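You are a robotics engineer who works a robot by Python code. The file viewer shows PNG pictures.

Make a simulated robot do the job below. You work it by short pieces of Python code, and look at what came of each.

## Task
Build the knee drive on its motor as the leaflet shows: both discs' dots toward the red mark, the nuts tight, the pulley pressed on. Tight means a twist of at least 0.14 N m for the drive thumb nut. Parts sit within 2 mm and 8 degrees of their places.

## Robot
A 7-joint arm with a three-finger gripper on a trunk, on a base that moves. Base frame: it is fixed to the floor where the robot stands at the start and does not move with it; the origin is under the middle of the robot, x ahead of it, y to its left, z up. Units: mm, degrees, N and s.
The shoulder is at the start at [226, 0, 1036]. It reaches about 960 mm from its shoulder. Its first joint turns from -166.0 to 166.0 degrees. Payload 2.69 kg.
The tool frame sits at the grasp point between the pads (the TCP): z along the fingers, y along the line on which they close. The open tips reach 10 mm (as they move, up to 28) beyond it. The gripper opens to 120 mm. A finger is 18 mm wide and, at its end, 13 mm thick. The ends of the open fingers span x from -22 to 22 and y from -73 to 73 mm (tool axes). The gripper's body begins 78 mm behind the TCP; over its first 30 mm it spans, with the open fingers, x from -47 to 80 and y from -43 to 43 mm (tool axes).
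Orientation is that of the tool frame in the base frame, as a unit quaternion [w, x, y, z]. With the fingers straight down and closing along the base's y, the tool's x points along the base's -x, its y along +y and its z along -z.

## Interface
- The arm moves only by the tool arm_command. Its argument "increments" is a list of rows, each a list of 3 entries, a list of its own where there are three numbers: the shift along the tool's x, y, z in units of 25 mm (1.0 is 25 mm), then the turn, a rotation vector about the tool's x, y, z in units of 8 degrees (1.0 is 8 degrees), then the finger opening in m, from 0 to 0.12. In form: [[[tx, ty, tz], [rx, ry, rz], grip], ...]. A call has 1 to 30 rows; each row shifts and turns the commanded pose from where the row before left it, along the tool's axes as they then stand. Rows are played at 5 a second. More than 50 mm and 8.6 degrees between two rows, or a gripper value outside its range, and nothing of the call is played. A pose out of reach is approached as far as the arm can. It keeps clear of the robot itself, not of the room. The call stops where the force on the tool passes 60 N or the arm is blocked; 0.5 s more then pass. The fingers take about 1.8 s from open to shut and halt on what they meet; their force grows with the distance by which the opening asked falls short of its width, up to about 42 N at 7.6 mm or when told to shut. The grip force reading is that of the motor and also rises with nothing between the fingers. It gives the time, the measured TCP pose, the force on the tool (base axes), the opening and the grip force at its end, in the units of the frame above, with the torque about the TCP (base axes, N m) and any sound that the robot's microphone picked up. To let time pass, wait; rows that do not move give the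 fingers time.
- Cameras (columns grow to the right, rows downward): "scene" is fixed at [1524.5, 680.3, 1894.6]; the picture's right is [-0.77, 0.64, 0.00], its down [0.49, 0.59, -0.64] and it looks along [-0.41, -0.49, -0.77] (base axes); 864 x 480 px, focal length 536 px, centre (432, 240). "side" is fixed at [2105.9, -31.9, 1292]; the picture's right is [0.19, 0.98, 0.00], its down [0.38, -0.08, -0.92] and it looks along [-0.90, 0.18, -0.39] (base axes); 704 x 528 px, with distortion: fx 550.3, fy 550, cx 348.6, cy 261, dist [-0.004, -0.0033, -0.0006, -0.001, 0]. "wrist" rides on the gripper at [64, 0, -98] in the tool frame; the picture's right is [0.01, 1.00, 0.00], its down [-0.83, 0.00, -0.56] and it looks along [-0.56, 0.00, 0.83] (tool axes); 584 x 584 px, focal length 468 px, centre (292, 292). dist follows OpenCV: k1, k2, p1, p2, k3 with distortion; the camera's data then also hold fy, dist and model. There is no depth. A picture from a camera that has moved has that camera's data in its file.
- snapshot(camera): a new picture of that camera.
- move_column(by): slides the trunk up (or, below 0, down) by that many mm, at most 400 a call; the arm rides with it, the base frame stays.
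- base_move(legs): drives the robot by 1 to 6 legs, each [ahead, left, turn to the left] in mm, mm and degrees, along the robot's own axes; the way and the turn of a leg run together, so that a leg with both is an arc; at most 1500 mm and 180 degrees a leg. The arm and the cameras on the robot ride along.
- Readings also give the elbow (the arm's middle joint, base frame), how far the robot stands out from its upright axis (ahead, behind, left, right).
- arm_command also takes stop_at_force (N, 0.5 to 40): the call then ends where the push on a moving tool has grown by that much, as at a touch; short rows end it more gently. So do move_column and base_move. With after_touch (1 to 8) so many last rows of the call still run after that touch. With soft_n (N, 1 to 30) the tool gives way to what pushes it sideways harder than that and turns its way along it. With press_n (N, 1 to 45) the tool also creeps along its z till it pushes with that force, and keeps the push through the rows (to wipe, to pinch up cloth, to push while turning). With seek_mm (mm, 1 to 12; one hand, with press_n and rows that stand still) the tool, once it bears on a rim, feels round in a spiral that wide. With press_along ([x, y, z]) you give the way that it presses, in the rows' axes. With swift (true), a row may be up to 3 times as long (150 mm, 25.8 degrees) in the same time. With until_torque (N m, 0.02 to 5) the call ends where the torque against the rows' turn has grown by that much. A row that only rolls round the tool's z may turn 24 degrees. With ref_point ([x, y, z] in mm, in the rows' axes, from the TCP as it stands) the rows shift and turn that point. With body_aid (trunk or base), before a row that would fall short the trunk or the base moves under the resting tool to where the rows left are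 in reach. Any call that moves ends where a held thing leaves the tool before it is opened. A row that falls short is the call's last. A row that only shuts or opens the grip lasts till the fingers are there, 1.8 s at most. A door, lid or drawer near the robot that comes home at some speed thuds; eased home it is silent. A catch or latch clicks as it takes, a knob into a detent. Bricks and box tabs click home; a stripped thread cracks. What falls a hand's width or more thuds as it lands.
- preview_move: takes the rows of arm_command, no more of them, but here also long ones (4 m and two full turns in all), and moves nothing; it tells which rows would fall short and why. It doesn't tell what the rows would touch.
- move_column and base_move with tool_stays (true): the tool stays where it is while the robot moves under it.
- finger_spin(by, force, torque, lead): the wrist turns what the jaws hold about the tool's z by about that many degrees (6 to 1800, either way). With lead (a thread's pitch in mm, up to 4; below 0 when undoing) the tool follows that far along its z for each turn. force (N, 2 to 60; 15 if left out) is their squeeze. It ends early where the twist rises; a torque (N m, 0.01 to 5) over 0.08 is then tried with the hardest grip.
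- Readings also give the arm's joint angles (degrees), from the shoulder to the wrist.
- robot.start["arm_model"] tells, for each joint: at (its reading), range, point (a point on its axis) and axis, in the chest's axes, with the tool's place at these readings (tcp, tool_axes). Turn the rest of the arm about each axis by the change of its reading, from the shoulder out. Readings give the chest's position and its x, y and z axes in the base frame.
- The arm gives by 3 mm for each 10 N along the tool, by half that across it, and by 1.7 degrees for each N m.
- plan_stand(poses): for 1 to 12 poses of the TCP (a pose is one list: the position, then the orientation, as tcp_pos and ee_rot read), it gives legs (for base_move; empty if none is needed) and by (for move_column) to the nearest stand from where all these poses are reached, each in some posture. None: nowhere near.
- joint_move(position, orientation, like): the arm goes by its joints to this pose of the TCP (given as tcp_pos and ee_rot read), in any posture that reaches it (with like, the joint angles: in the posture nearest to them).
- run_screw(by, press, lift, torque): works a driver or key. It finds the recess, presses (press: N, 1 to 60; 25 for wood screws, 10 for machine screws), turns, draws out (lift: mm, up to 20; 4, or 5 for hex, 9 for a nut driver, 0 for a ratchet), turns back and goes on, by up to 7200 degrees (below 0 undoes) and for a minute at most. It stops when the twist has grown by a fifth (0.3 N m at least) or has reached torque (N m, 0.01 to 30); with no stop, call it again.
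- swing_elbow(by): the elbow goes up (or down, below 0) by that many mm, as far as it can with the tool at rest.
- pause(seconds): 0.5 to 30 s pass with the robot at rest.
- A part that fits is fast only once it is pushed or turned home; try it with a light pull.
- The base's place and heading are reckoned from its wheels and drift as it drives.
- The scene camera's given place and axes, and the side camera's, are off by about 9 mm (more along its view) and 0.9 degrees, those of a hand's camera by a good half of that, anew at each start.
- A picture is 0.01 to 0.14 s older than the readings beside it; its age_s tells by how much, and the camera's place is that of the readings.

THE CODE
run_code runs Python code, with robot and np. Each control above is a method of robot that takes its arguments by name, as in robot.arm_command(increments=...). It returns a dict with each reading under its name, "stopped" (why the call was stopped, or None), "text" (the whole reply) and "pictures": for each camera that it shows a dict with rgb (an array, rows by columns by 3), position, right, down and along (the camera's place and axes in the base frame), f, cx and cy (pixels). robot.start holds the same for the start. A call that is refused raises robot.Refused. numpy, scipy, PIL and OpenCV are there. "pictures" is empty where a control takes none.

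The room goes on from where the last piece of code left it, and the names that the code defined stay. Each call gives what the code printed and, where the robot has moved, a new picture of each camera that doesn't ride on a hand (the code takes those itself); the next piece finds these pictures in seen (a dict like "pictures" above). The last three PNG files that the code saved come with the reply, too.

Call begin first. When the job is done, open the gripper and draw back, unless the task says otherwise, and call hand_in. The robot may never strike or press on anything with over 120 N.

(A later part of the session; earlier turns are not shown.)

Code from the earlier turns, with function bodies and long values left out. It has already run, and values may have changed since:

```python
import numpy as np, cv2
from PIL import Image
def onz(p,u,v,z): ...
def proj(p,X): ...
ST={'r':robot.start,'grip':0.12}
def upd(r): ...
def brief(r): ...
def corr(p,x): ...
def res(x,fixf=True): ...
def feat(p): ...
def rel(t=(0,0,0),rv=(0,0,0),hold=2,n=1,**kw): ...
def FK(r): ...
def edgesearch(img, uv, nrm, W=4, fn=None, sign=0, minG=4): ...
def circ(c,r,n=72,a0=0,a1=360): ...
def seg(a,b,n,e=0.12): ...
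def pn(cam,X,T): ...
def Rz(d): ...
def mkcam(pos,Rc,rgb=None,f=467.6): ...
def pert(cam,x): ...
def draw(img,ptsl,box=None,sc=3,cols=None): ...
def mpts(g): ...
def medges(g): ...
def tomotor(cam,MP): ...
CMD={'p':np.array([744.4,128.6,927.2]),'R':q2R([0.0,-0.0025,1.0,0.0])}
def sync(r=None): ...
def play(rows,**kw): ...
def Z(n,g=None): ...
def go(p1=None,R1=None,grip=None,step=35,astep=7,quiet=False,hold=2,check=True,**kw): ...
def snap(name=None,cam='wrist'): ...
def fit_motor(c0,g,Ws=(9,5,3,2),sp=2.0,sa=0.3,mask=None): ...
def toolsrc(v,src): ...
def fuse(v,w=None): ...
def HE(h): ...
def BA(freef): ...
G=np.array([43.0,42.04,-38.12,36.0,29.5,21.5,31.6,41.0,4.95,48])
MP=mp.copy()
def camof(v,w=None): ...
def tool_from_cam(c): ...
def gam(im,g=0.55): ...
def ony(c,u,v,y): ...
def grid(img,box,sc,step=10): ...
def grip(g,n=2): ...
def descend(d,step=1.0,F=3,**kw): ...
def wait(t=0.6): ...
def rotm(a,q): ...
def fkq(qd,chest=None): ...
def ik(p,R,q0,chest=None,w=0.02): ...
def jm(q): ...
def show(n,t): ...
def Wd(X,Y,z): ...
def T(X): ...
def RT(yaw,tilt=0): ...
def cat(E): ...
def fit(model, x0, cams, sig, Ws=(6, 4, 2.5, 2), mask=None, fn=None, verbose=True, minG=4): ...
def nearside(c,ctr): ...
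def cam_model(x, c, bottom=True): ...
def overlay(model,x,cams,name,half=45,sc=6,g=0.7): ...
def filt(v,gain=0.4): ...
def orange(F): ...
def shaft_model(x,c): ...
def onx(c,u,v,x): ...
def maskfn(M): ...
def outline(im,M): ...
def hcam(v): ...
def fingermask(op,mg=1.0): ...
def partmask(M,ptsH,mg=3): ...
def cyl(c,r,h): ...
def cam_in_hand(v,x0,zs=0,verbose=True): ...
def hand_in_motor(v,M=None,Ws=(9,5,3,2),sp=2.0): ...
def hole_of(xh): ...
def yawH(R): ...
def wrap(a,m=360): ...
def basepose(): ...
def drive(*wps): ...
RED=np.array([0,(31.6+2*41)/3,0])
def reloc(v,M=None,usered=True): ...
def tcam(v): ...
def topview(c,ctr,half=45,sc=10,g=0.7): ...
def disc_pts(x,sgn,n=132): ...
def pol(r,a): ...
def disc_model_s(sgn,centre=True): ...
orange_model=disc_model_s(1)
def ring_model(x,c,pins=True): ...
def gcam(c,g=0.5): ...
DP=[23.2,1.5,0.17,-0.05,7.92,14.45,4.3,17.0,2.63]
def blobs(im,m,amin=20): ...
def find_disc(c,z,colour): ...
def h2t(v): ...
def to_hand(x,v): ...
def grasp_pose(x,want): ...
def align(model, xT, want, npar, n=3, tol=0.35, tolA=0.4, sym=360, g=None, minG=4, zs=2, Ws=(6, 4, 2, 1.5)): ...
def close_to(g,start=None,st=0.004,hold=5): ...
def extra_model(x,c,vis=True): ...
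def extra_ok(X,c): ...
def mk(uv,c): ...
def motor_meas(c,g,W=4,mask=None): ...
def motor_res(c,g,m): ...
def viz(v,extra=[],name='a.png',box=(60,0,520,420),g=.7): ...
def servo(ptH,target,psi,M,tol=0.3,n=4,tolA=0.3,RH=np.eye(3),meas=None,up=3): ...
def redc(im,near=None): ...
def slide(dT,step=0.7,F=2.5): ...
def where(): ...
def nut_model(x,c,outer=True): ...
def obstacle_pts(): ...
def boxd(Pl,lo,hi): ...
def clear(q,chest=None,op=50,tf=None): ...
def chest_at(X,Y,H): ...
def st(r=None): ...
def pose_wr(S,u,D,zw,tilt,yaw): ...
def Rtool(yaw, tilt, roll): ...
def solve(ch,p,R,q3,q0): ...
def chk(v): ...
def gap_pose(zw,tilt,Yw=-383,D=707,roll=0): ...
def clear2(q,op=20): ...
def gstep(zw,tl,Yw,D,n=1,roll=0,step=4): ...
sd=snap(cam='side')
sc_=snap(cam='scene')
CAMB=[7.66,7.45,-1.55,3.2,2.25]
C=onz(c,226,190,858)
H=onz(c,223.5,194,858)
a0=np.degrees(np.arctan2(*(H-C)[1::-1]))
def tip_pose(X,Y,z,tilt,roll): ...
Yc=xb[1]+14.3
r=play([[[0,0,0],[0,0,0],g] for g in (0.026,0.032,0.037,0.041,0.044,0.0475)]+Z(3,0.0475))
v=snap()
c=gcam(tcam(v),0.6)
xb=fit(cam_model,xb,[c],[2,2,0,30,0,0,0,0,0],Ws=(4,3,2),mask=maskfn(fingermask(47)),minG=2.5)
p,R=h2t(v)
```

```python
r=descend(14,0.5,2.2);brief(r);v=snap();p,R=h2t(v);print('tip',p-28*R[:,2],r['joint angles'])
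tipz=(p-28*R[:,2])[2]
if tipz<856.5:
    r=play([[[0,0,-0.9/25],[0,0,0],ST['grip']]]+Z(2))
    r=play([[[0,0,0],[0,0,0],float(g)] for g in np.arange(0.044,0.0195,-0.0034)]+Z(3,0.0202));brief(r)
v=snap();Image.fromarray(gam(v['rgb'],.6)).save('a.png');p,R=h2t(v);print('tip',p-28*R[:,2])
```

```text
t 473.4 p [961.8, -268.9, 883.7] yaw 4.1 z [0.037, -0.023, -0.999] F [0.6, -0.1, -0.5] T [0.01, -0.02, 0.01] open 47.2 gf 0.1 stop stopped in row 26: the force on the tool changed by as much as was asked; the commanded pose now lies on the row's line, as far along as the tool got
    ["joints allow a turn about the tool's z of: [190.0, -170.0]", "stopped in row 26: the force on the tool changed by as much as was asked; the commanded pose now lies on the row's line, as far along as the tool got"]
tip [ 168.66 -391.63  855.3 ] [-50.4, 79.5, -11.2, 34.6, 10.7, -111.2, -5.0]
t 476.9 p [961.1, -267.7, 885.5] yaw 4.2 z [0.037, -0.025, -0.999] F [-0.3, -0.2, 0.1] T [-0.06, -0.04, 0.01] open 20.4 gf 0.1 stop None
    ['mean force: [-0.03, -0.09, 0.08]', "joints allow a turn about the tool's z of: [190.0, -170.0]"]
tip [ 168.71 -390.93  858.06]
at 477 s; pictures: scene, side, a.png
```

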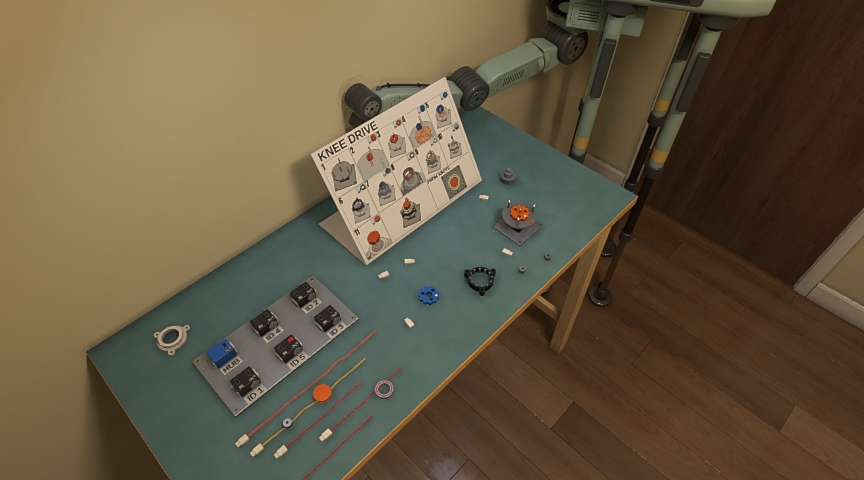

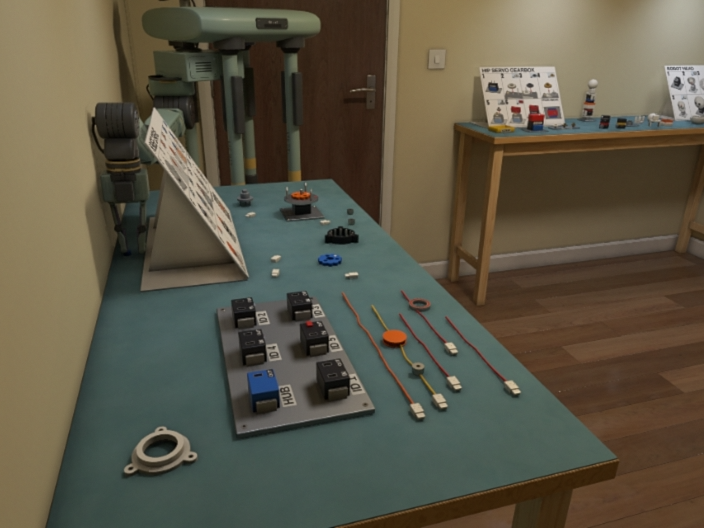

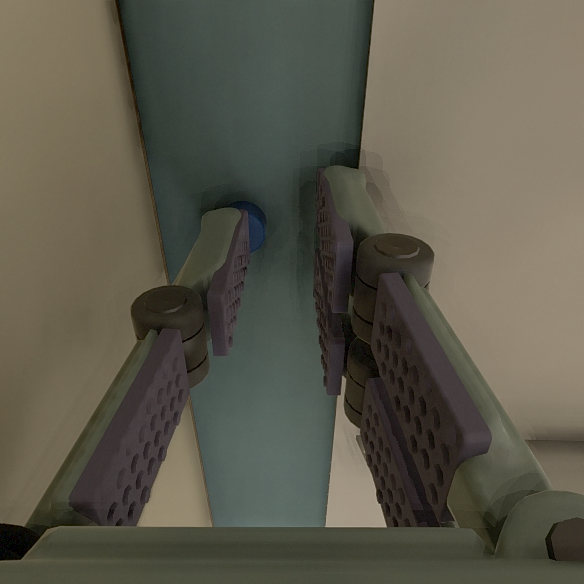

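```python
filt(v,0.7)
r=go(*tip_pose(168.7,-389.5,864,1.6,0.1),step=1.2,astep=0.4,stop_at_force=3);print(r['joint angles'],clear2(r['joint angles']))
assert not r['stopped']
r=play([[[0,0,0],[0,0,0],g] for g in (0.026,0.032,0.037,0.041,0.045,0.0495)]+Z(3,0.0495));brief(r)
v=snap();filt(v,0.3);c=gcam(tcam(v),0.6)
xb=fit(cam_model,xb,[c],[2,2,0,30,0,0,0,0,0],Ws=(4,3,2),mask=maskfn(fingermask(49)),minG=2.5)
p,R=h2t(v);ch_=R.T@(xb[:3]-p);print('cam in hand',ch_,clear2(r['joint angles'],49))
if ch_[1]-7.7>-r['opening']/2+0.8:
    r=descend(13,0.45,2.2);brief(r);v=snap();p,R=h2t(v);print('tip',p-28*R[:,2],r['joint angles'])
Image.fromarray(gam(v['rgb'],.6)).save('a.png')
```

```text
t 479.4 p [960.9, -267.0, 890.5] yaw 4.1 z [0.022, -0.003, -1.0] F [0.0, 0.1, 0.2] T [-0.02, 0.0, 0.02] open 20.4 gf 0.0 stop None
    ['mean force: [-0.02, -0.04, -0.2]', "joints allow a turn about the tool's z of: [180.0, -170.0]"]
[-50.7, 82.1, -10.6, 30.4, 11.3, -110.7, -5.4] {'forebox': 9, 'foreaxis': 52, 'elbow_wall': 23, 'Ey': -350, 'Ez': 1023, 'wrist': (18, 5), 'hand': (36, 3, 12)}
t 481.7 p [961.0, -267.3, 890.6] yaw 4.1 z [0.028, 0.005, -1.0] F [-0.2, 0.8, -0.4] T [0.02, 0.01, -0.01] open 50.1 gf 0.1 stop None
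    ['mean force: [-0.01, -0.01, -0.18]', "joints allow a turn about the tool's z of: [180.0, -170.0]"]
fit [ 168.2  -403.5   858.    -78.25    7.66    7.45   -1.55    3.2     2.25] inl 65 / 74 of 75 med 0.12 px
cam in hand [ -0.61 -14.08 -32.4 ] {'forebox': 11, 'foreaxis': 54, 'elbow_wall': 22, 'Ey': -351, 'Ez': 1019, 'wrist': (20, 3), 'hand': (37, 1, 11)}
t 488.3 p [961.4, -267.1, 881.4] yaw 4.1 z [0.028, 0.005, -1.0] F [0.0, 0.6, 0.6] T [0.0, -0.01, -0.01] open 50.1 gf 0.1 stop stopped in row 29: the force on the tool changed by as much as was asked; the commanded pose now lies on the row's line, as far along as the tool got
    ["joints allow a turn about the tool's z of: [180.0, -170.0]", "stopped in row 29: the force on the tool changed by as much as was asked; the commanded pose now lies on the row's line, as far along as the tool got"]
tip [ 168.96 -389.23  853.83] [-50.5, 80.5, -10.4, 32.2, 11.5, -110.5, -5.2]
at 488 s; pictures: scene, side, a.png
```

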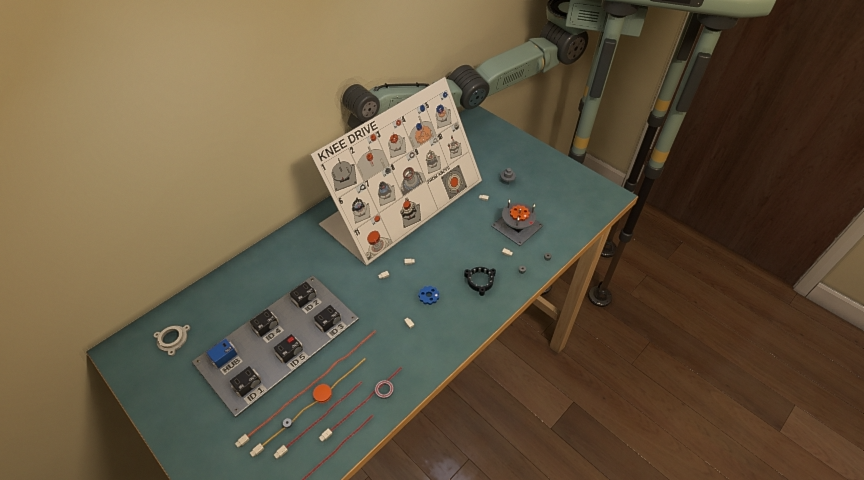

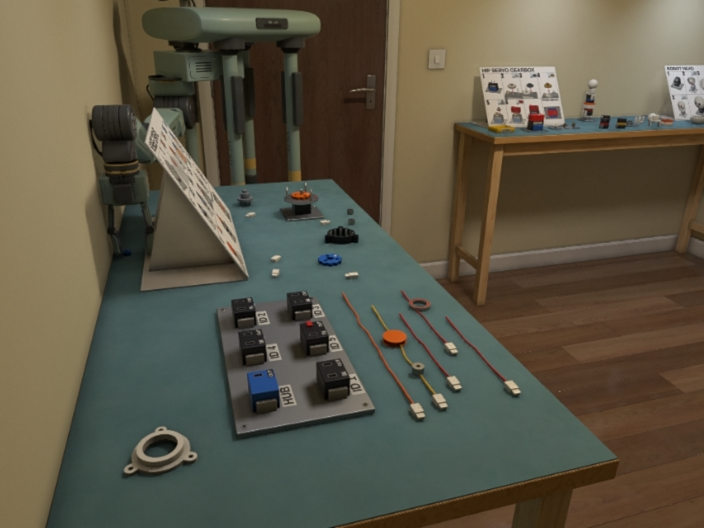

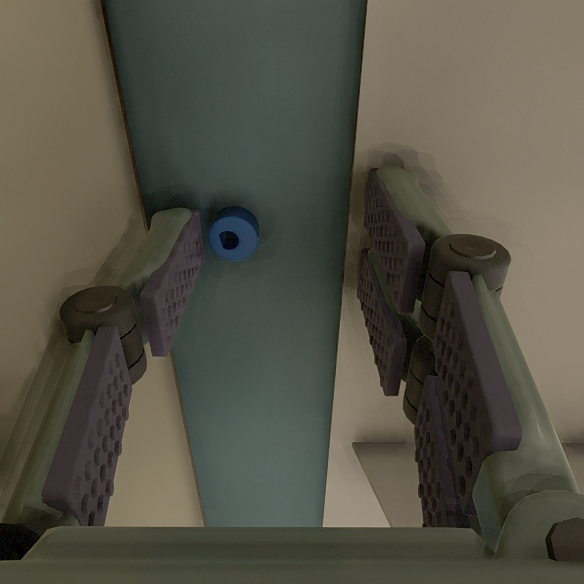

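```python
r=play([[[0,0,0],[0,0,0],float(g)] for g in np.arange(0.046,0.0185,-0.0034)]+Z(3,0.0185));brief(r)
v=snap();Image.fromarray(gam(v['rgb'],.6)).save('a.png');p,R=h2t(v);print('tip',p-28*R[:,2])
```

```text
t 490.8 p [961.8, -267.2, 883.1] yaw 4.1 z [0.028, 0.005, -1.0] F [0.6, -0.5, 0.0] T [0.02, 0.01, -0.01] open 18.4 gf 0.1 stop None
    ['mean force: [0.1, 0.0, 0.12]', "joints allow a turn about the tool's z of: [180.0, -170.0]"]
tip [ 169.35 -389.41  855.39]
at 491 s; pictures: scene, side, a.png
```

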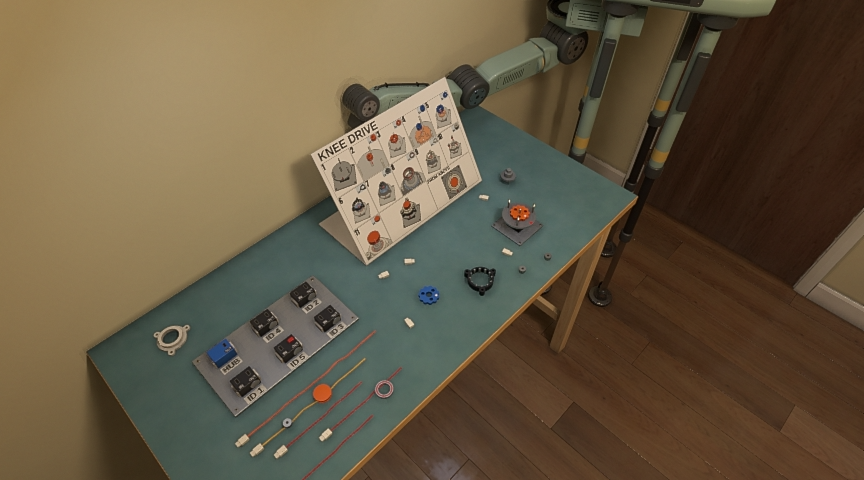

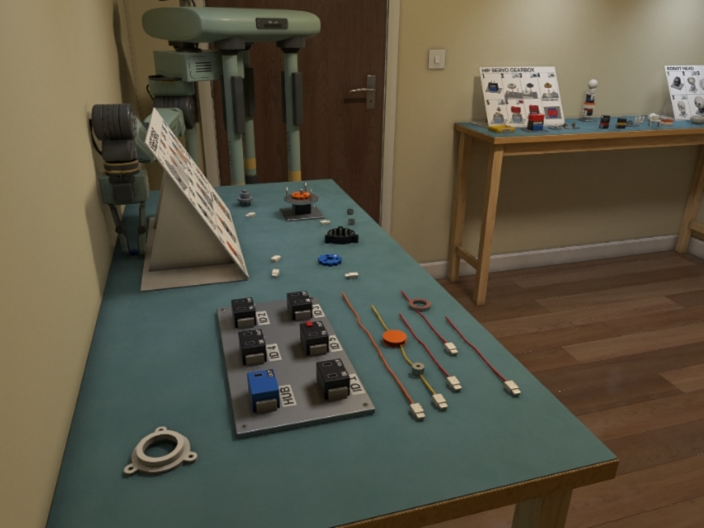

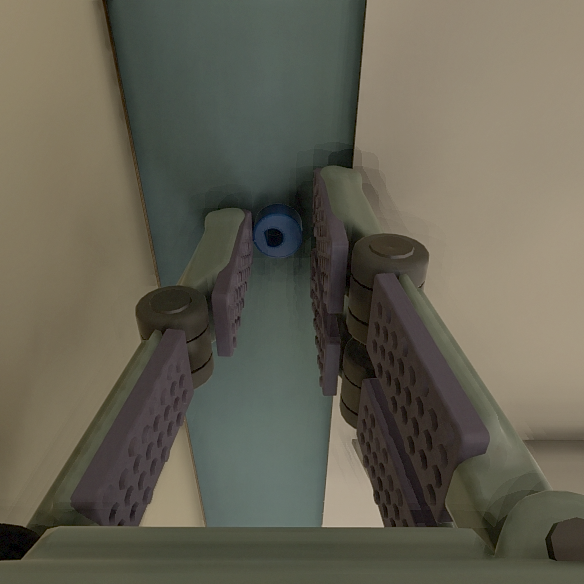

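```python
filt(v,0.7)
r=go(*tip_pose(169,-391.3,856,1.4,0.8),step=0.8,astep=0.3,stop_at_force=3)
r=descend(6,0.45,2.2);brief(r);v=snap();p,R=h2t(v);print('tip',p-28*R[:,2],r['joint angles'],clear2(r['joint angles']))
r=play(Z(1,0.015)+Z(6,0.0105));brief(r)
v=snap();Image.fromarray(gam(v['rgb'],.6)).save('a.png');p,R=h2t(v);print('tip',p-28*R[:,2])
```

```text
t 492.2 p [962.0, -267.4, 885.5] yaw 4.7 z [0.025, -0.015, -1.0] F [-0.1, 0.8, 0.5] T [-0.01, 0.0, 0.03] open 18.4 gf 0.1 stop None
    ['mean force: [0.23, -0.69, 0.07]', "joints allow a turn about the tool's z of: [180.0, -170.0]"]
t 495.2 p [961.5, -268.0, 880.1] yaw 4.7 z [0.025, -0.015, -1.0] F [0.5, -0.3, -0.2] T [0.04, 0.01, -0.01] open 18.4 gf 0.1 stop None
    ["joints allow a turn about the tool's z of: [180.0, -170.0]"]
tip [ 168.81 -391.5   852.14] [-50.6, 80.7, -11.1, 31.5, 10.9, -110.2, -5.8] {'forebox': 11, 'foreaxis': 55, 'elbow_wall': 23, 'Ey': -350, 'Ez': 1014, 'wrist': (17, 6), 'hand': (40, 2, 0)}
t 497.0 p [961.5, -268.0, 879.8] yaw 4.7 z [0.025, -0.015, -1.0] F [0.6, 0.5, -1.1] T [0.01, 0.0, -0.01] open 14.4 gf 15.4 stop None
    ['mean force: [-0.07, 0.02, -0.13]', "joints allow a turn about the tool's z of: [180.0, -170.0]"]
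tip [ 168.92 -391.51  852.15]
at 497 s; pictures: scene, side, a.png
```

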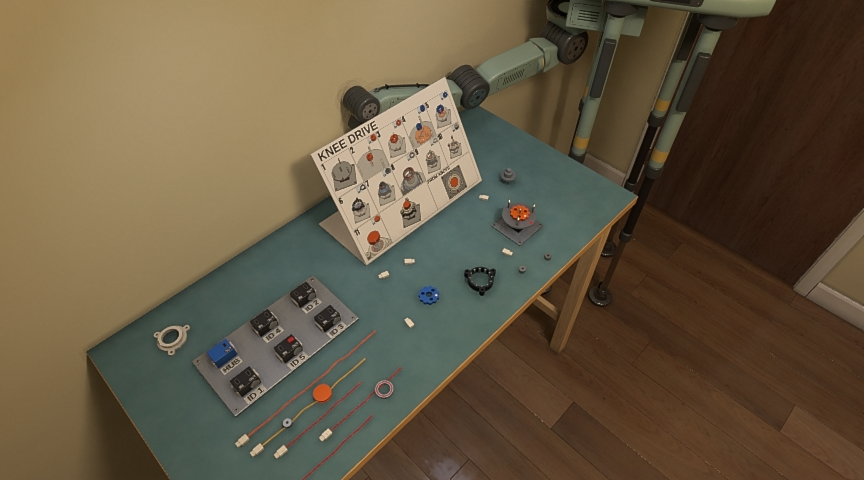

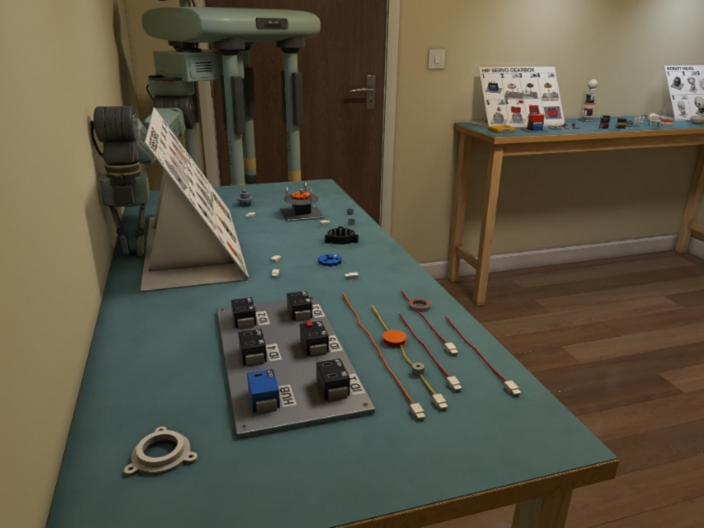

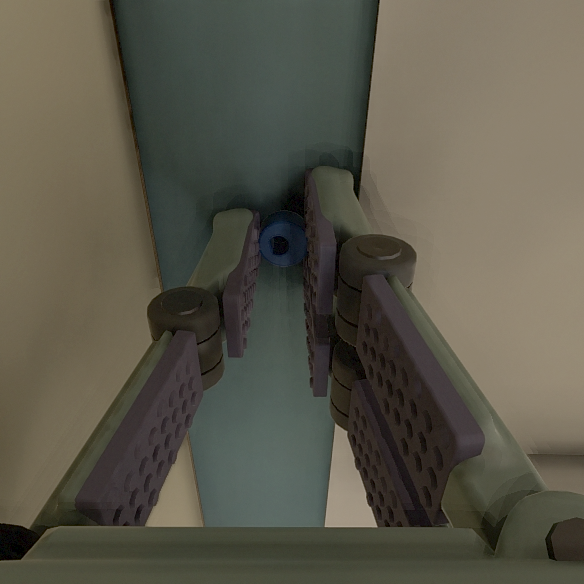

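```python
filt(v,0.7)
go(*tip_pose(169,-389.5,862,2.0,0.6),step=1.5,astep=0.5,stop_at_force=4,quiet=True)
for zw,tl,D in [(1138,4.5,705),(1150,8,700),(1165,12,694),(1180,15.5,689),(1195,18.5,684),(1210,21,680),(1225,23,677),(1240,25,676),(1255,27,676),(1270,29,677),(1290,30,680),(1320,31,688)]:
    v=gstep(zw,tl,-386.5,D,step=3);k=clear2(ST['r']['joint angles'])
    if k['elbow_wall']<5 or k['forebox']<5: raise RuntimeError('room')
v=gstep(1365,34,-382,696)
v=gstep(1420,42,-360,700)
Image.fromarray(gam(v['rgb'],.6)).save('a.png')
```

```text
1138 q [-50.4, 80.7, -10.1, 35.3, 11.6, -111.2, -4.7] err [ 0.33 -0.51 -0.19] F [0.0, -0.6, -0.2] None 
     {'forebox': 9, 'foreaxis': 50, 'elbow_wall': 21, 'Ey': -352, 'Ez': 1014, 'wrist': (18, 6), 'hand': (28, 5, 23)}
1150 q [-50.1, 79.1, -9.7, 40.6, 11.7, -110.9, -4.2] err [-0.05  0.22 -0.14] F [-0.2, 0.9, -0.2] None 
     {'forebox': 9, 'foreaxis': 49, 'elbow_wall': 20, 'Ey': -354, 'Ez': 1004, 'wrist': (18, 8), 'hand': (24, 6, 35)}
1165 q [-49.9, 79.1, -9.3, 43.3, 11.8, -110.0, -3.9] err [-0.04 -0.   -0.04] F [0.5, 0.6, 0.1] None 
     {'forebox': 9, 'foreaxis': 47, 'elbow_wall': 18, 'Ey': -355, 'Ez': 1004, 'wrist': (24, 8), 'hand': (25, 6, 52)}
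1180 q [-49.7, 79.1, -9.0, 45.9, 12.0, -109.1, -3.7] err [ 0.22  0.09 -0.75] F [0.4, -1.0, -0.5] None 
     {'forebox': 9, 'foreaxis': 46, 'elbow_wall': 17, 'Ey': -356, 'Ez': 1004, 'wrist': (35, 8), 'hand': (24, 6, 69)}
1195 q [-49.5, 79.0, -8.7, 49.0, 12.1, -108.8, -3.5] err [ 0.36 -0.15  0.26] F [-0.2, 0.6, 0.3] None 
     {'forebox': 10, 'foreaxis': 45, 'elbow_wall': 15, 'Ey': -358, 'Ez': 1004, 'wrist': (48, 8), 'hand': (15, 6, 88)}
1210 q [-49.4, 79.6, -8.4, 50.5, 12.2, -108.8, -3.2] err [-0.16 -0.01 -0.24] F [0.5, 0.2, 0.1] None 
     {'forebox': 11, 'foreaxis': 44, 'elbow_wall': 14, 'Ey': -359, 'Ez': 1007, 'wrist': (63, 8), 'hand': (15, 6, 105)}
1225 q [-49.3, 80.2, -8.1, 52.0, 12.3, -108.8, -3.1] err [-0.06  0.09 -0.5 ] F [0.3, -0.4, 0.0] None 
     {'forebox': 11, 'foreaxis': 43, 'elbow_wall': 14, 'Ey': -360, 'Ez': 1011, 'wrist': (77, 8), 'hand': (15, 6, 123)}
1240 q [-49.3, 81.1, -8.0, 53.0, 12.3, -108.4, -3.0] err [ 0.01 -0.14 -0.22] F [-0.6, -0.2, 0.5] None 
     {'forebox': 11, 'foreaxis': 42, 'elbow_wall': 13, 'Ey': -360, 'Ez': 1017, 'wrist': (91, 10), 'hand': (14, 7, 142)}
1255 q [-49.3, 82.6, -7.6, 52.6, 12.6, -107.7, -2.9] err [-0.18  1.05  0.46] F [0.1, -0.6, 0.0] None 
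     {'forebox': 11, 'foreaxis': 43, 'elbow_wall': 13, 'Ey': -360, 'Ez': 1026, 'wrist': (106, 9), 'hand': (14, 6, 160)}
1270 q [-49.3, 84.0, -7.3, 52.4, 12.9, -106.9, -3.3] err [-0.73  0.4   0.05] F [-0.1, -0.4, -0.3] None 
     {'forebox': 11, 'foreaxis': 46, 'elbow_wall': 13, 'Ey': -360, 'Ez': 1035, 'wrist': (121, 8), 'hand': (15, 6, 178)}
1290 q [-49.4, 86.4, -7.4, 51.0, 12.7, -106.8, -3.0] err [ 0.21  0.59 -0.5 ] F [0.2, -0.1, -0.2] None 
     {'forebox': 10, 'foreaxis': 52, 'elbow_wall': 13, 'Ey': -360, 'Ez': 1050, 'wrist': (140, 10), 'hand': (27, 7, 200)}
1320 q [-49.6, 90.8, -7.0, 47.0, 12.9, -106.3, -3.1] err [ 0.33  0.08 -0.52] F [-1.1, 0.5, -0.6] None 
     {'forebox': 18, 'foreaxis': 68, 'elbow_wall': 15, 'Ey': -358, 'Ez': 1078, 'wrist': (170, 8), 'hand': (28, 6, 232)}
1365 q [-50.0, 96.9, -6.6, 42.4, 13.3, -105.1, -3.6] err [-0.33 -0.2   0.17] F [0.4, 0.2, -0.2] None 
     {'forebox': 51, 'foreaxis': 97, 'elbow_wall': 18, 'Ey': -355, 'Ez': 1116, 'wrist': (215, 11), 'hand': (34, 9, 284)}
1420 q [-51.8, 103.1, -6.7, 40.1, 12.8, -100.9, -2.0] err [ 0.28 -0.66  0.19] F [0.9, -0.7, 0.6] None 
     {'forebox': 88, 'foreaxis': 130, 'elbow_wall': 32, 'Ey': -342, 'Ez': 1154, 'wrist': (269, 35), 'hand': (93, 32, 359)}
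at 532 s; pictures: scene, side, a.png
```

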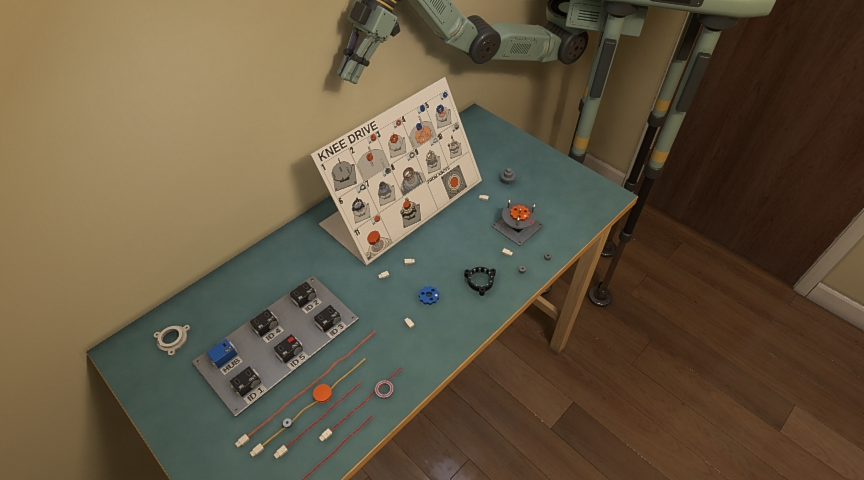

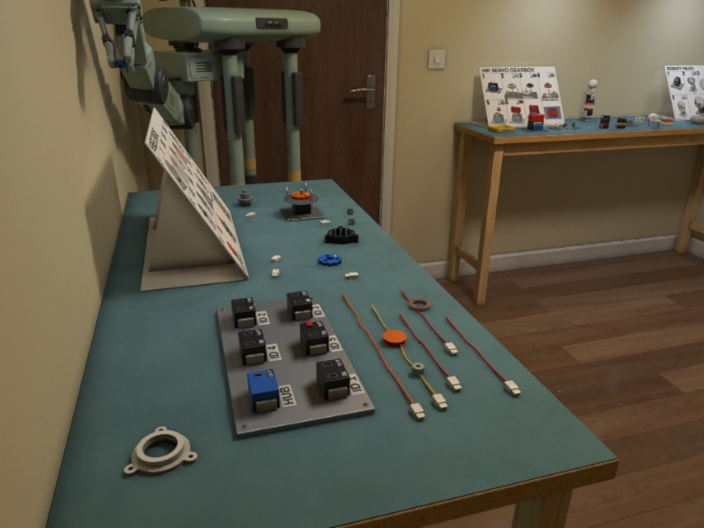

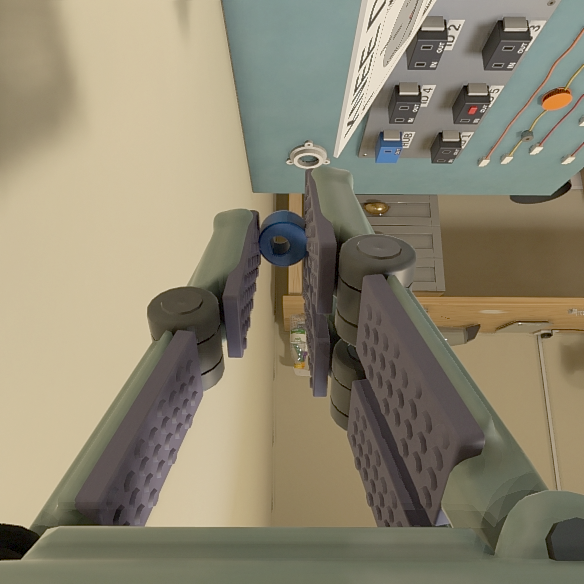

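```python
q=np.array(ST['r']['joint angles'])
S_=T(FK(ST['r'])[2][1]);p,R=T(CMD['p']),Rz(MP[3]).T@CMD['R']
for a in (10,20,30):
    pp=S_+Rz(a)@(p-S_);go(Wd(*pp),Rz(MP[3]+a)@R,quiet=True,step=25)
st()
r=drive((-700,-20,-62));r=drive((-700,-20,-30));st()
q=np.array(ST['r']['joint angles']);p,R,_=fkq(q)
for q3 in (25,60):
    qq,e=solve(None,p,R,q3,q);print(qq,e);r=jm(qq);q=np.array(r['joint angles'])
st();print(r['opening'])
```

```text
T [ 139.27   19.65 1244.4 ] q [-80.0, 103.4, -11.4, 40.2, 18.4, -100.5, 0.2] E [-213.05 -172.38 1154.7 ] F [0.5, 1.3, -0.1] None
[[-86.0, -19.0, 0.0]]
t 538.7 p [840.1, 200.1, 1245.8] yaw 34.4 z [0.552, 0.376, -0.744] F [-0.2, 0.3, 0.2] T [-0.01, -0.01, -0.02] open 14.4 gf 15.6 stop None
base (array([-702.48,  -24.58]), np.float64(-62.03012018970985))
[[-3.0, 4.0, 0.0], [0.0, 0.0, 32.0]]
t 541.1 p [636.4, 591.5, 1245.8] yaw 66.3 z [0.27, 0.611, -0.744] F [0.1, 0.1, -0.3] T [0.01, 0.01, 0.01] open 14.4 gf 16.0 stop None
base (array([-701.31,  -18.25]), np.float64(-29.730120189709854))
T [ -93.02  490.67 1245.8 ] q [-79.9, 103.2, -11.5, 40.6, 18.3, -100.6, 0.1] E [-287.12  138.53 1155.5 ] F [0.1, 0.1, -0.3] None
[-94.7  104.92  25.    40.59 -24.42 -99.82 -14.58] 1.2180525892033973e-13
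[-95.0, 105.0, 25.0, 41.0, -24.0, -100.0, -15.0] -> [-93.1, 105.3, 21.6, 39.2, -20.5, -100.0, -13.0] [637.5, 589.9, 1250.5] [414.9, 249.7, 1163.7] None
[-105.62  114.36   60.     40.68  -63.98  -90.06  -24.67] 1.04986399115092e-12
Traceback (most recent call last):
  File "code70", line 10, in <module>
    qq,e=solve(None,p,R,q3,q);print(qq,e);r=jm(qq);q=np.array(r['joint angles'])
                                            ~~^^^^
  File "code20", line 4, in jm
    r=upd(robot.joint_move(position=[float(x) for x in p],orientation=R2q(R),like=[float(x) for x in q]))
          ~~~~~~~~~~~~~~~~^^^^^^^^^^^^^^^^^^^^^^^^^^^^^^^^^^^^^^^^^^^^^^^^^^^^^^^^^^^^^^^^^^^^^^^^^^^^^^
Refused: it found no way there; nothing moved
at 543 s; pictures: scene, side
```

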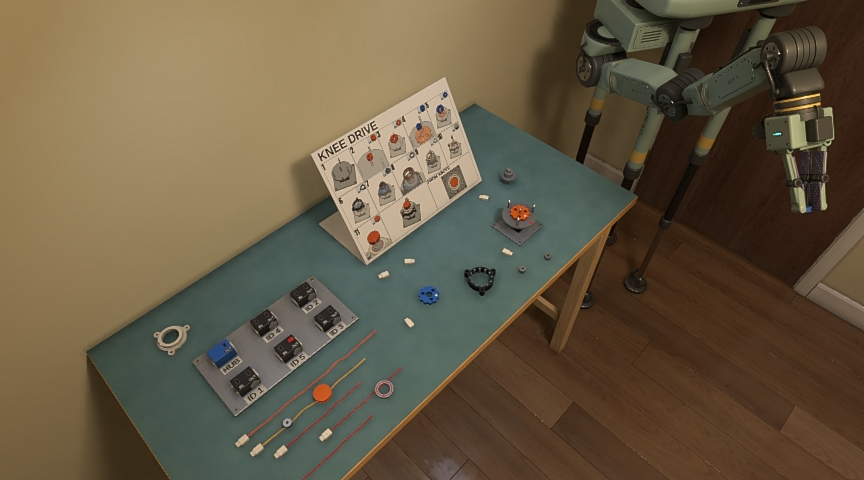

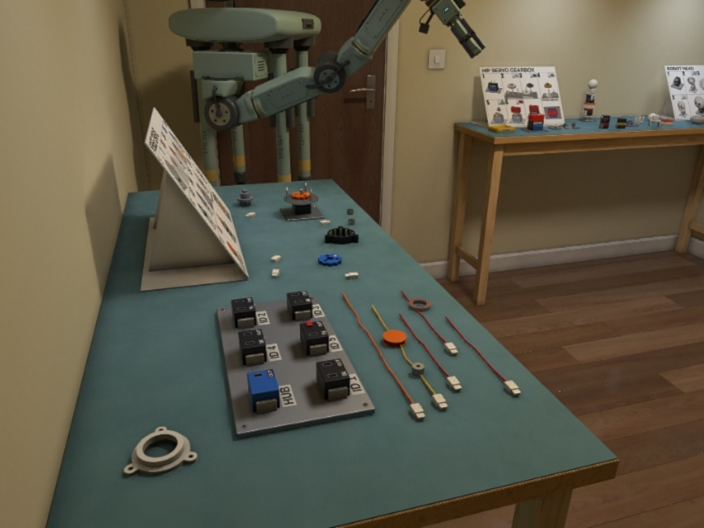

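```python
S_=T(FK(ST['r'])[2][1]);p,R=T(CMD['p']),Rz(MP[3]).T@CMD['R']
for a in (-15,-30,-45):
    pp=S_+Rz(a)@(p-S_);go(Wd(*pp),Rz(MP[3]+a)@R,quiet=True,step=25)
r=drive((-701,-18,-5));st()
r=upd(robot.swing_elbow(by=60));st()
r=go(Wd(20,80,1080),RT(10,20),quiet=True,step=25);st()
r=go(Wd(-90,30,1000),RT(0,0),quiet=True,step=25);st()
v=snap('a.png');print(proj(tomotor(camof(v),MP),RED))
```

```text
[[0.0, 0.0, 25.0]]
t 552.4 p [861.6, 520.6, 1250.1] yaw 46.3 z [0.463, 0.484, -0.742] F [0.4, 0.0, -0.4] T [0.0, -0.01, -0.01] open 14.4 gf 15.7 stop None
base (array([-699.08,  -15.21]), np.float64(-4.9301201897098546))
T [ 126.34  403.35 1250.1 ] q [-50.0, 106.8, 27.7, 38.2, -27.1, -98.7, -15.1] E [-225.21  186.59 1172.3 ] F [0.4, 0.0, -0.4] None
T [ 125.29  404.13 1250.5 ] q [-61.8, 120.7, 75.6, 37.9, -80.2, -84.5, -25.3] E [-280.61  200.82 1229.9 ] F [-1.2, 0.3, 0.1] None
T [  18.97   79.59 1082.8 ] q [-73.1, 105.9, 61.7, 103.1, -97.5, -99.8, -49.2] E [-314.86  271.84 1153.2 ] F [0.3, -0.5, -0.3] None
T [ -89.36   30.34 1001.8 ] q [-76.6, 105.4, 67.5, 116.7, -114.5, -102.1, -50.7] E [-332.77  280.58 1144.5 ] F [0.1, 0.3, -0.1] None
[298.95 315.71]
at 560 s; pictures: scene, side, a.png
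```

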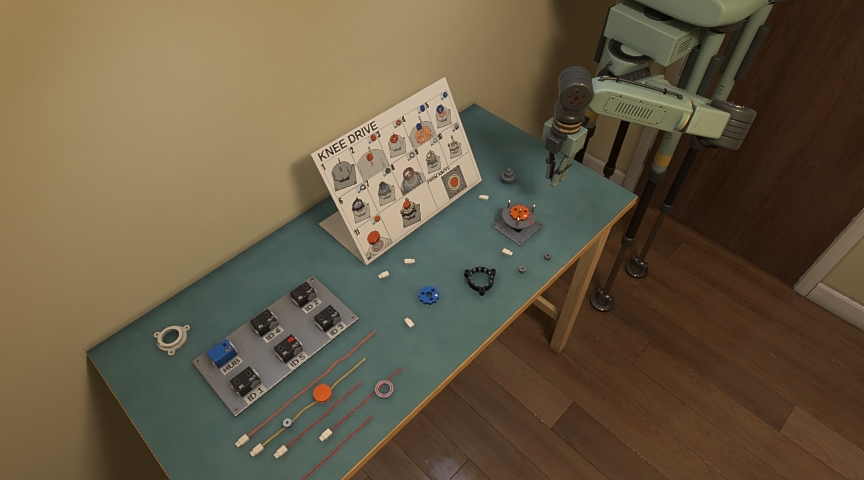

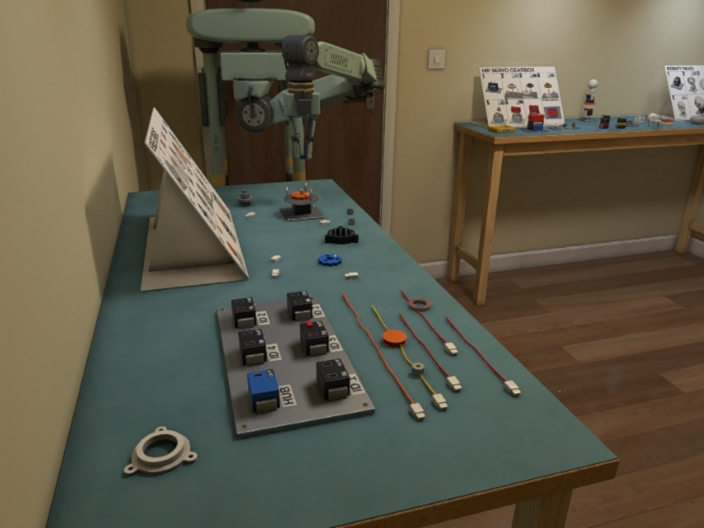

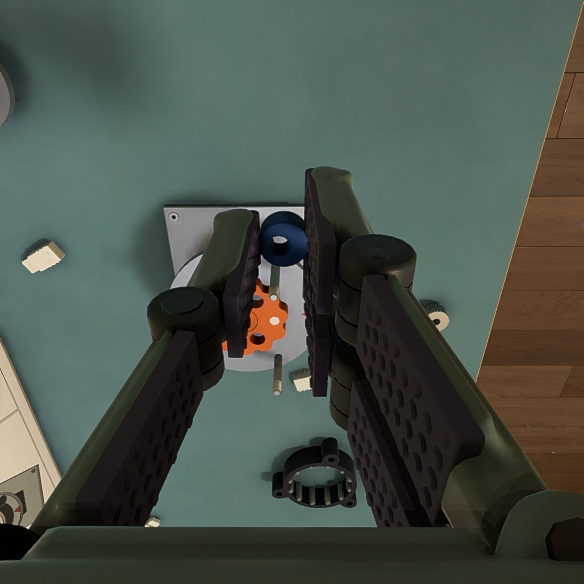

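```python
go(Wd(-150,10,960),RT(-70),quiet=True)
go(Wd(-150,10,886),RT(-70),quiet=True,step=15)
r=descend(9,0.6,2.5);brief(r)
grip(0.03);go(Wd(-150,10,960),RT(-70),quiet=True,step=15);grip(0.11)
CW=Wd(-150,10,858)
go(Wd(-25,0,975),RT(-20),quiet=True);v=snap();filt(v,0.6);reloc(v,fingermask(110,2))
go(Wd(-10,0,960),RT(-60),quiet=True);v=snap();filt(v,0.5);reloc(v,fingermask(110,2))
xx=fit(orange_model,[-1.5,0,8,90]+DP,[fit_motor(tomotor(camof(v),MP),G)[0]],[1,1,1,4]+[0]*9,Ws=(4,2,1.5))
go(CW+[0,0,100],RT(-30),grip=0.04,quiet=True);go(CW+[0,0,45],RT(-30),quiet=True,step=15);v=snap();filt(v)
c=gcam(tcam(v),0.6);C=T(CW)
xb=fit(cam_model,[C[0],C[1],858,-148]+CAMB,[c],[2,2,0,30,0,0,0,0,0],Ws=(7,4,3,2),minG=2.5)
fit(cam_model,xb,[c],[2,2,0,30,1,1,1,1,1],Ws=(3,2),minG=2.5)
overlay(cam_model,xb,[c],'a.png',40,7,1)
```

```text
t 568.0 p [615.0, 107.4, 879.8] yaw -65.6 z [0.004, 0.002, -1.0] F [-0.2, 0.9, 0.3] T [0.0, 0.01, 0.01] open 14.4 gf 15.2 stop stopped in row 15: the force on the tool changed by as much as was asked; the commanded pose now lies on the row's line, as far along as the tool got
    ["joints allow a turn about the tool's z of: [160.0, -140.0]", "stopped in row 15: the force on the tool changed by as much as was asked; the commanded pose now lies on the row's line, as far along as the tool got"]
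MP [764.22 116.53 894.18   4.84] z seen 893.62 (155, 166, 'AB') [-0.   -0.01  0.56 -0.02  0.06  0.01]
MP [763.39 115.62 894.18   4.83] z seen 893.76 (158, 167, 'ABC') [-0.    0.06  0.42 -0.11  0.04  0.  ]
fit [-1.7   0.17  8.81 89.67 23.2   1.5   0.17 -0.05  7.92 14.45  4.3  17.    2.63] inl 227 / 230 of 230 med 0.10 px
fit [-147.6     4.15  858.   -146.49    7.66    7.45   -1.55    3.2     2.25] inl 61 / 75 of 75 med 0.21 px
fit [-147.55    4.17  858.   -146.96    7.63    8.08   -1.59    3.2     2.28] inl 61 / 75 of 75 med 0.15 px
at 580 s; pictures: scene, side, a.png
```

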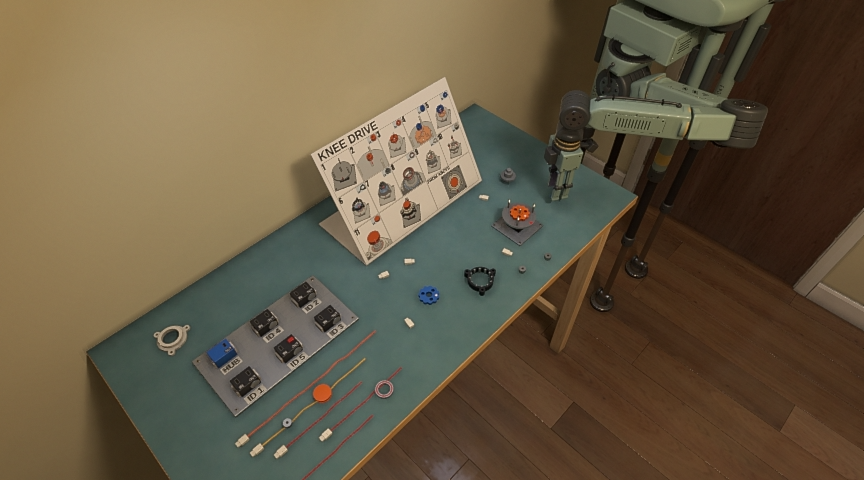

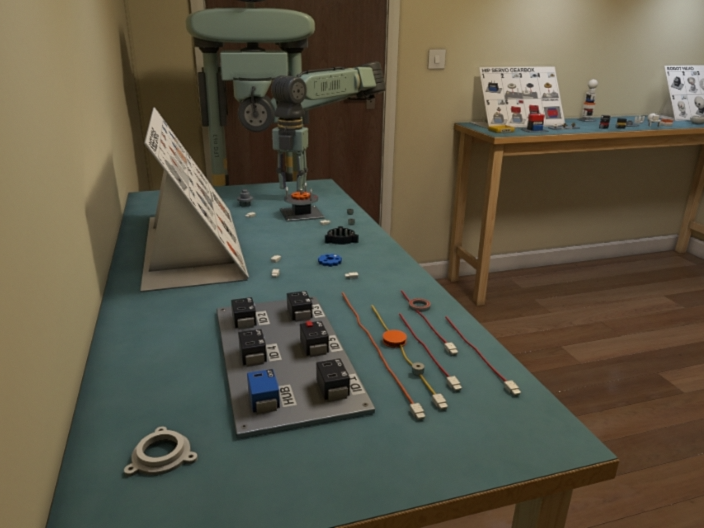

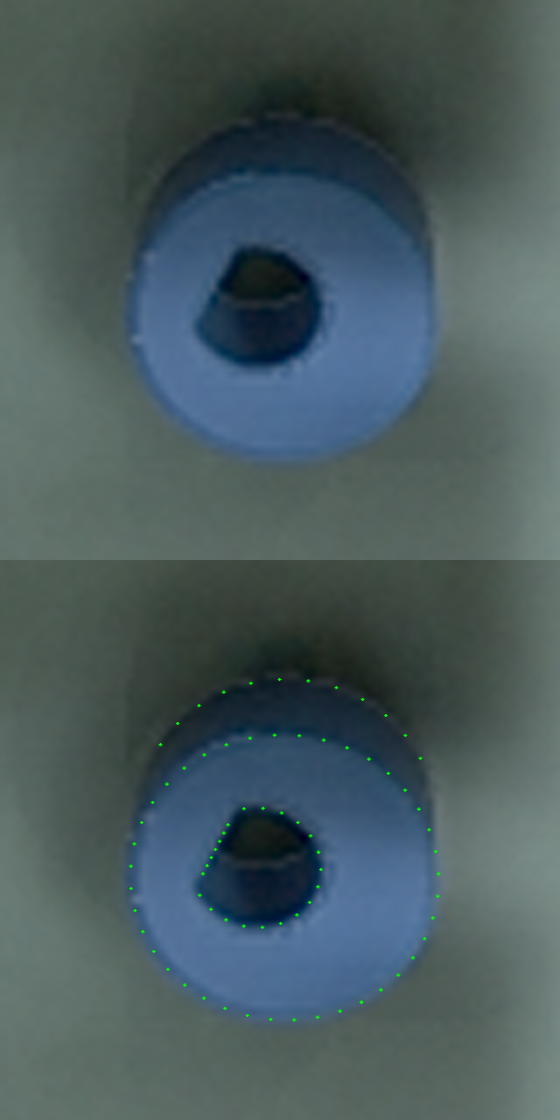

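```python
DP=[23.29,1.51,0.17,-0.05,7.95,14.5,4.31,17.05,2.63]
X,Y,psi=grasp_pose(xb,(0,0.7,240));psi=wrap(psi)
go(Wd(X,Y,895),RT(psi),grip=0.03,quiet=True)
go(Wd(X,Y,879.5),RT(psi),step=3,stop_at_force=4,quiet=True)
xh,v=align(cam_model,xb,(0,0.7,240),5,n=1,tol=0.7,tolA=4,g=0.7,minG=2.5,zs=0)
r=close_to(0.009);vg=snap();zt=858-np.mean([fuse(vg)[0][2],fuse(v)[0][2]]);print(zt)
xh=fit(cam_model,[0,0.75,zt,xh[3]]+CAMB,[gcam(hcam(vg),.7)],[2,2,0,20,0,0,0,0,0],Ws=(4,3,2),mask=maskfn(fingermask(14)),minG=2.5)
go(CMD['p']+[0,0,90],quiet=True,step=15)
go(Wd(1.5,0,MP[2]+29.6+34),RT(180-xh[3]),quiet=True)
v=snap();filt(v)
xh2=fit(cam_model,xh,[gcam(hcam(v),.7)],[2,2,0,20,0,0,0,0,0],Ws=(3,2),mask=maskfn(fingermask(14)),minG=2.5)
M=partmask(fingermask(v['r']['opening'],2),cyl(xh[:3],8,8))
def hole_of(xh): a=np.radians(xh[3]);return xh[:3]-xh[6]*np.array([np.cos(a),np.sin(a),0])-[0,0,8]
v,p,R=servo(hole_of(xh),[0,0,24.5],180-xh[3],M,tol=0.4,tolA=0.5)
viz(v,[proj(hcam(v),cam_model(xh,hcam(v))[0])])
```

```text
in hand [  -0.77    0.45  -21.76 -122.13] e [-0.77 -0.25] -2.13
in hand [  -0.29    0.67  -22.34 -119.12] e [-0.29 -0.03] 0.88
t 586.8 p [615.4, 107.0, 880.4] yaw -23.5 z [-0.005, 0.003, -1.0] F [0.0, 0.5, 0.3] T [-0.04, 0.03, 0.0] open 14.4 gf 20.4 stop None
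    ['mean force: [-0.04, 0.04, -0.03]', "joints allow a turn about the tool's z of: [200.0, -70.0]"]
-22.4237940560306
fit [  -0.51    1.02  -22.42 -109.29    7.66    7.45   -1.55    3.2     2.25] inl 46 / 56 of 75 med 0.28 px
fit [  -0.37    0.84  -22.42 -115.05    7.66    7.45   -1.55    3.2     2.25] inl 53 / 56 of 75 med 0.29 px
0 err [0.02 1.28 9.53] ang [ 0.18  0.34 -0.1 ] (114, 118, 'BC') F [0.2, -1.2, 0.5]
1 err [ 0.91 -1.01 -0.24] ang [-0.19 -0.02 -0.01] (112, 116, 'BC') F [0.2, -0.6, 0.3]
2 err [-0.44  0.42  0.25] ang [-0.22 -0.05  0.  ] (110, 117, 'BC') F [-0.3, 0.7, -0.5]
3 err [-0.04 -0.1  -0.09] ang [-0.22 -0.05  0.01] (111, 118, 'BC') F [0.0, 0.0, 0.2]
at 596 s; pictures: scene, side, a.png
```

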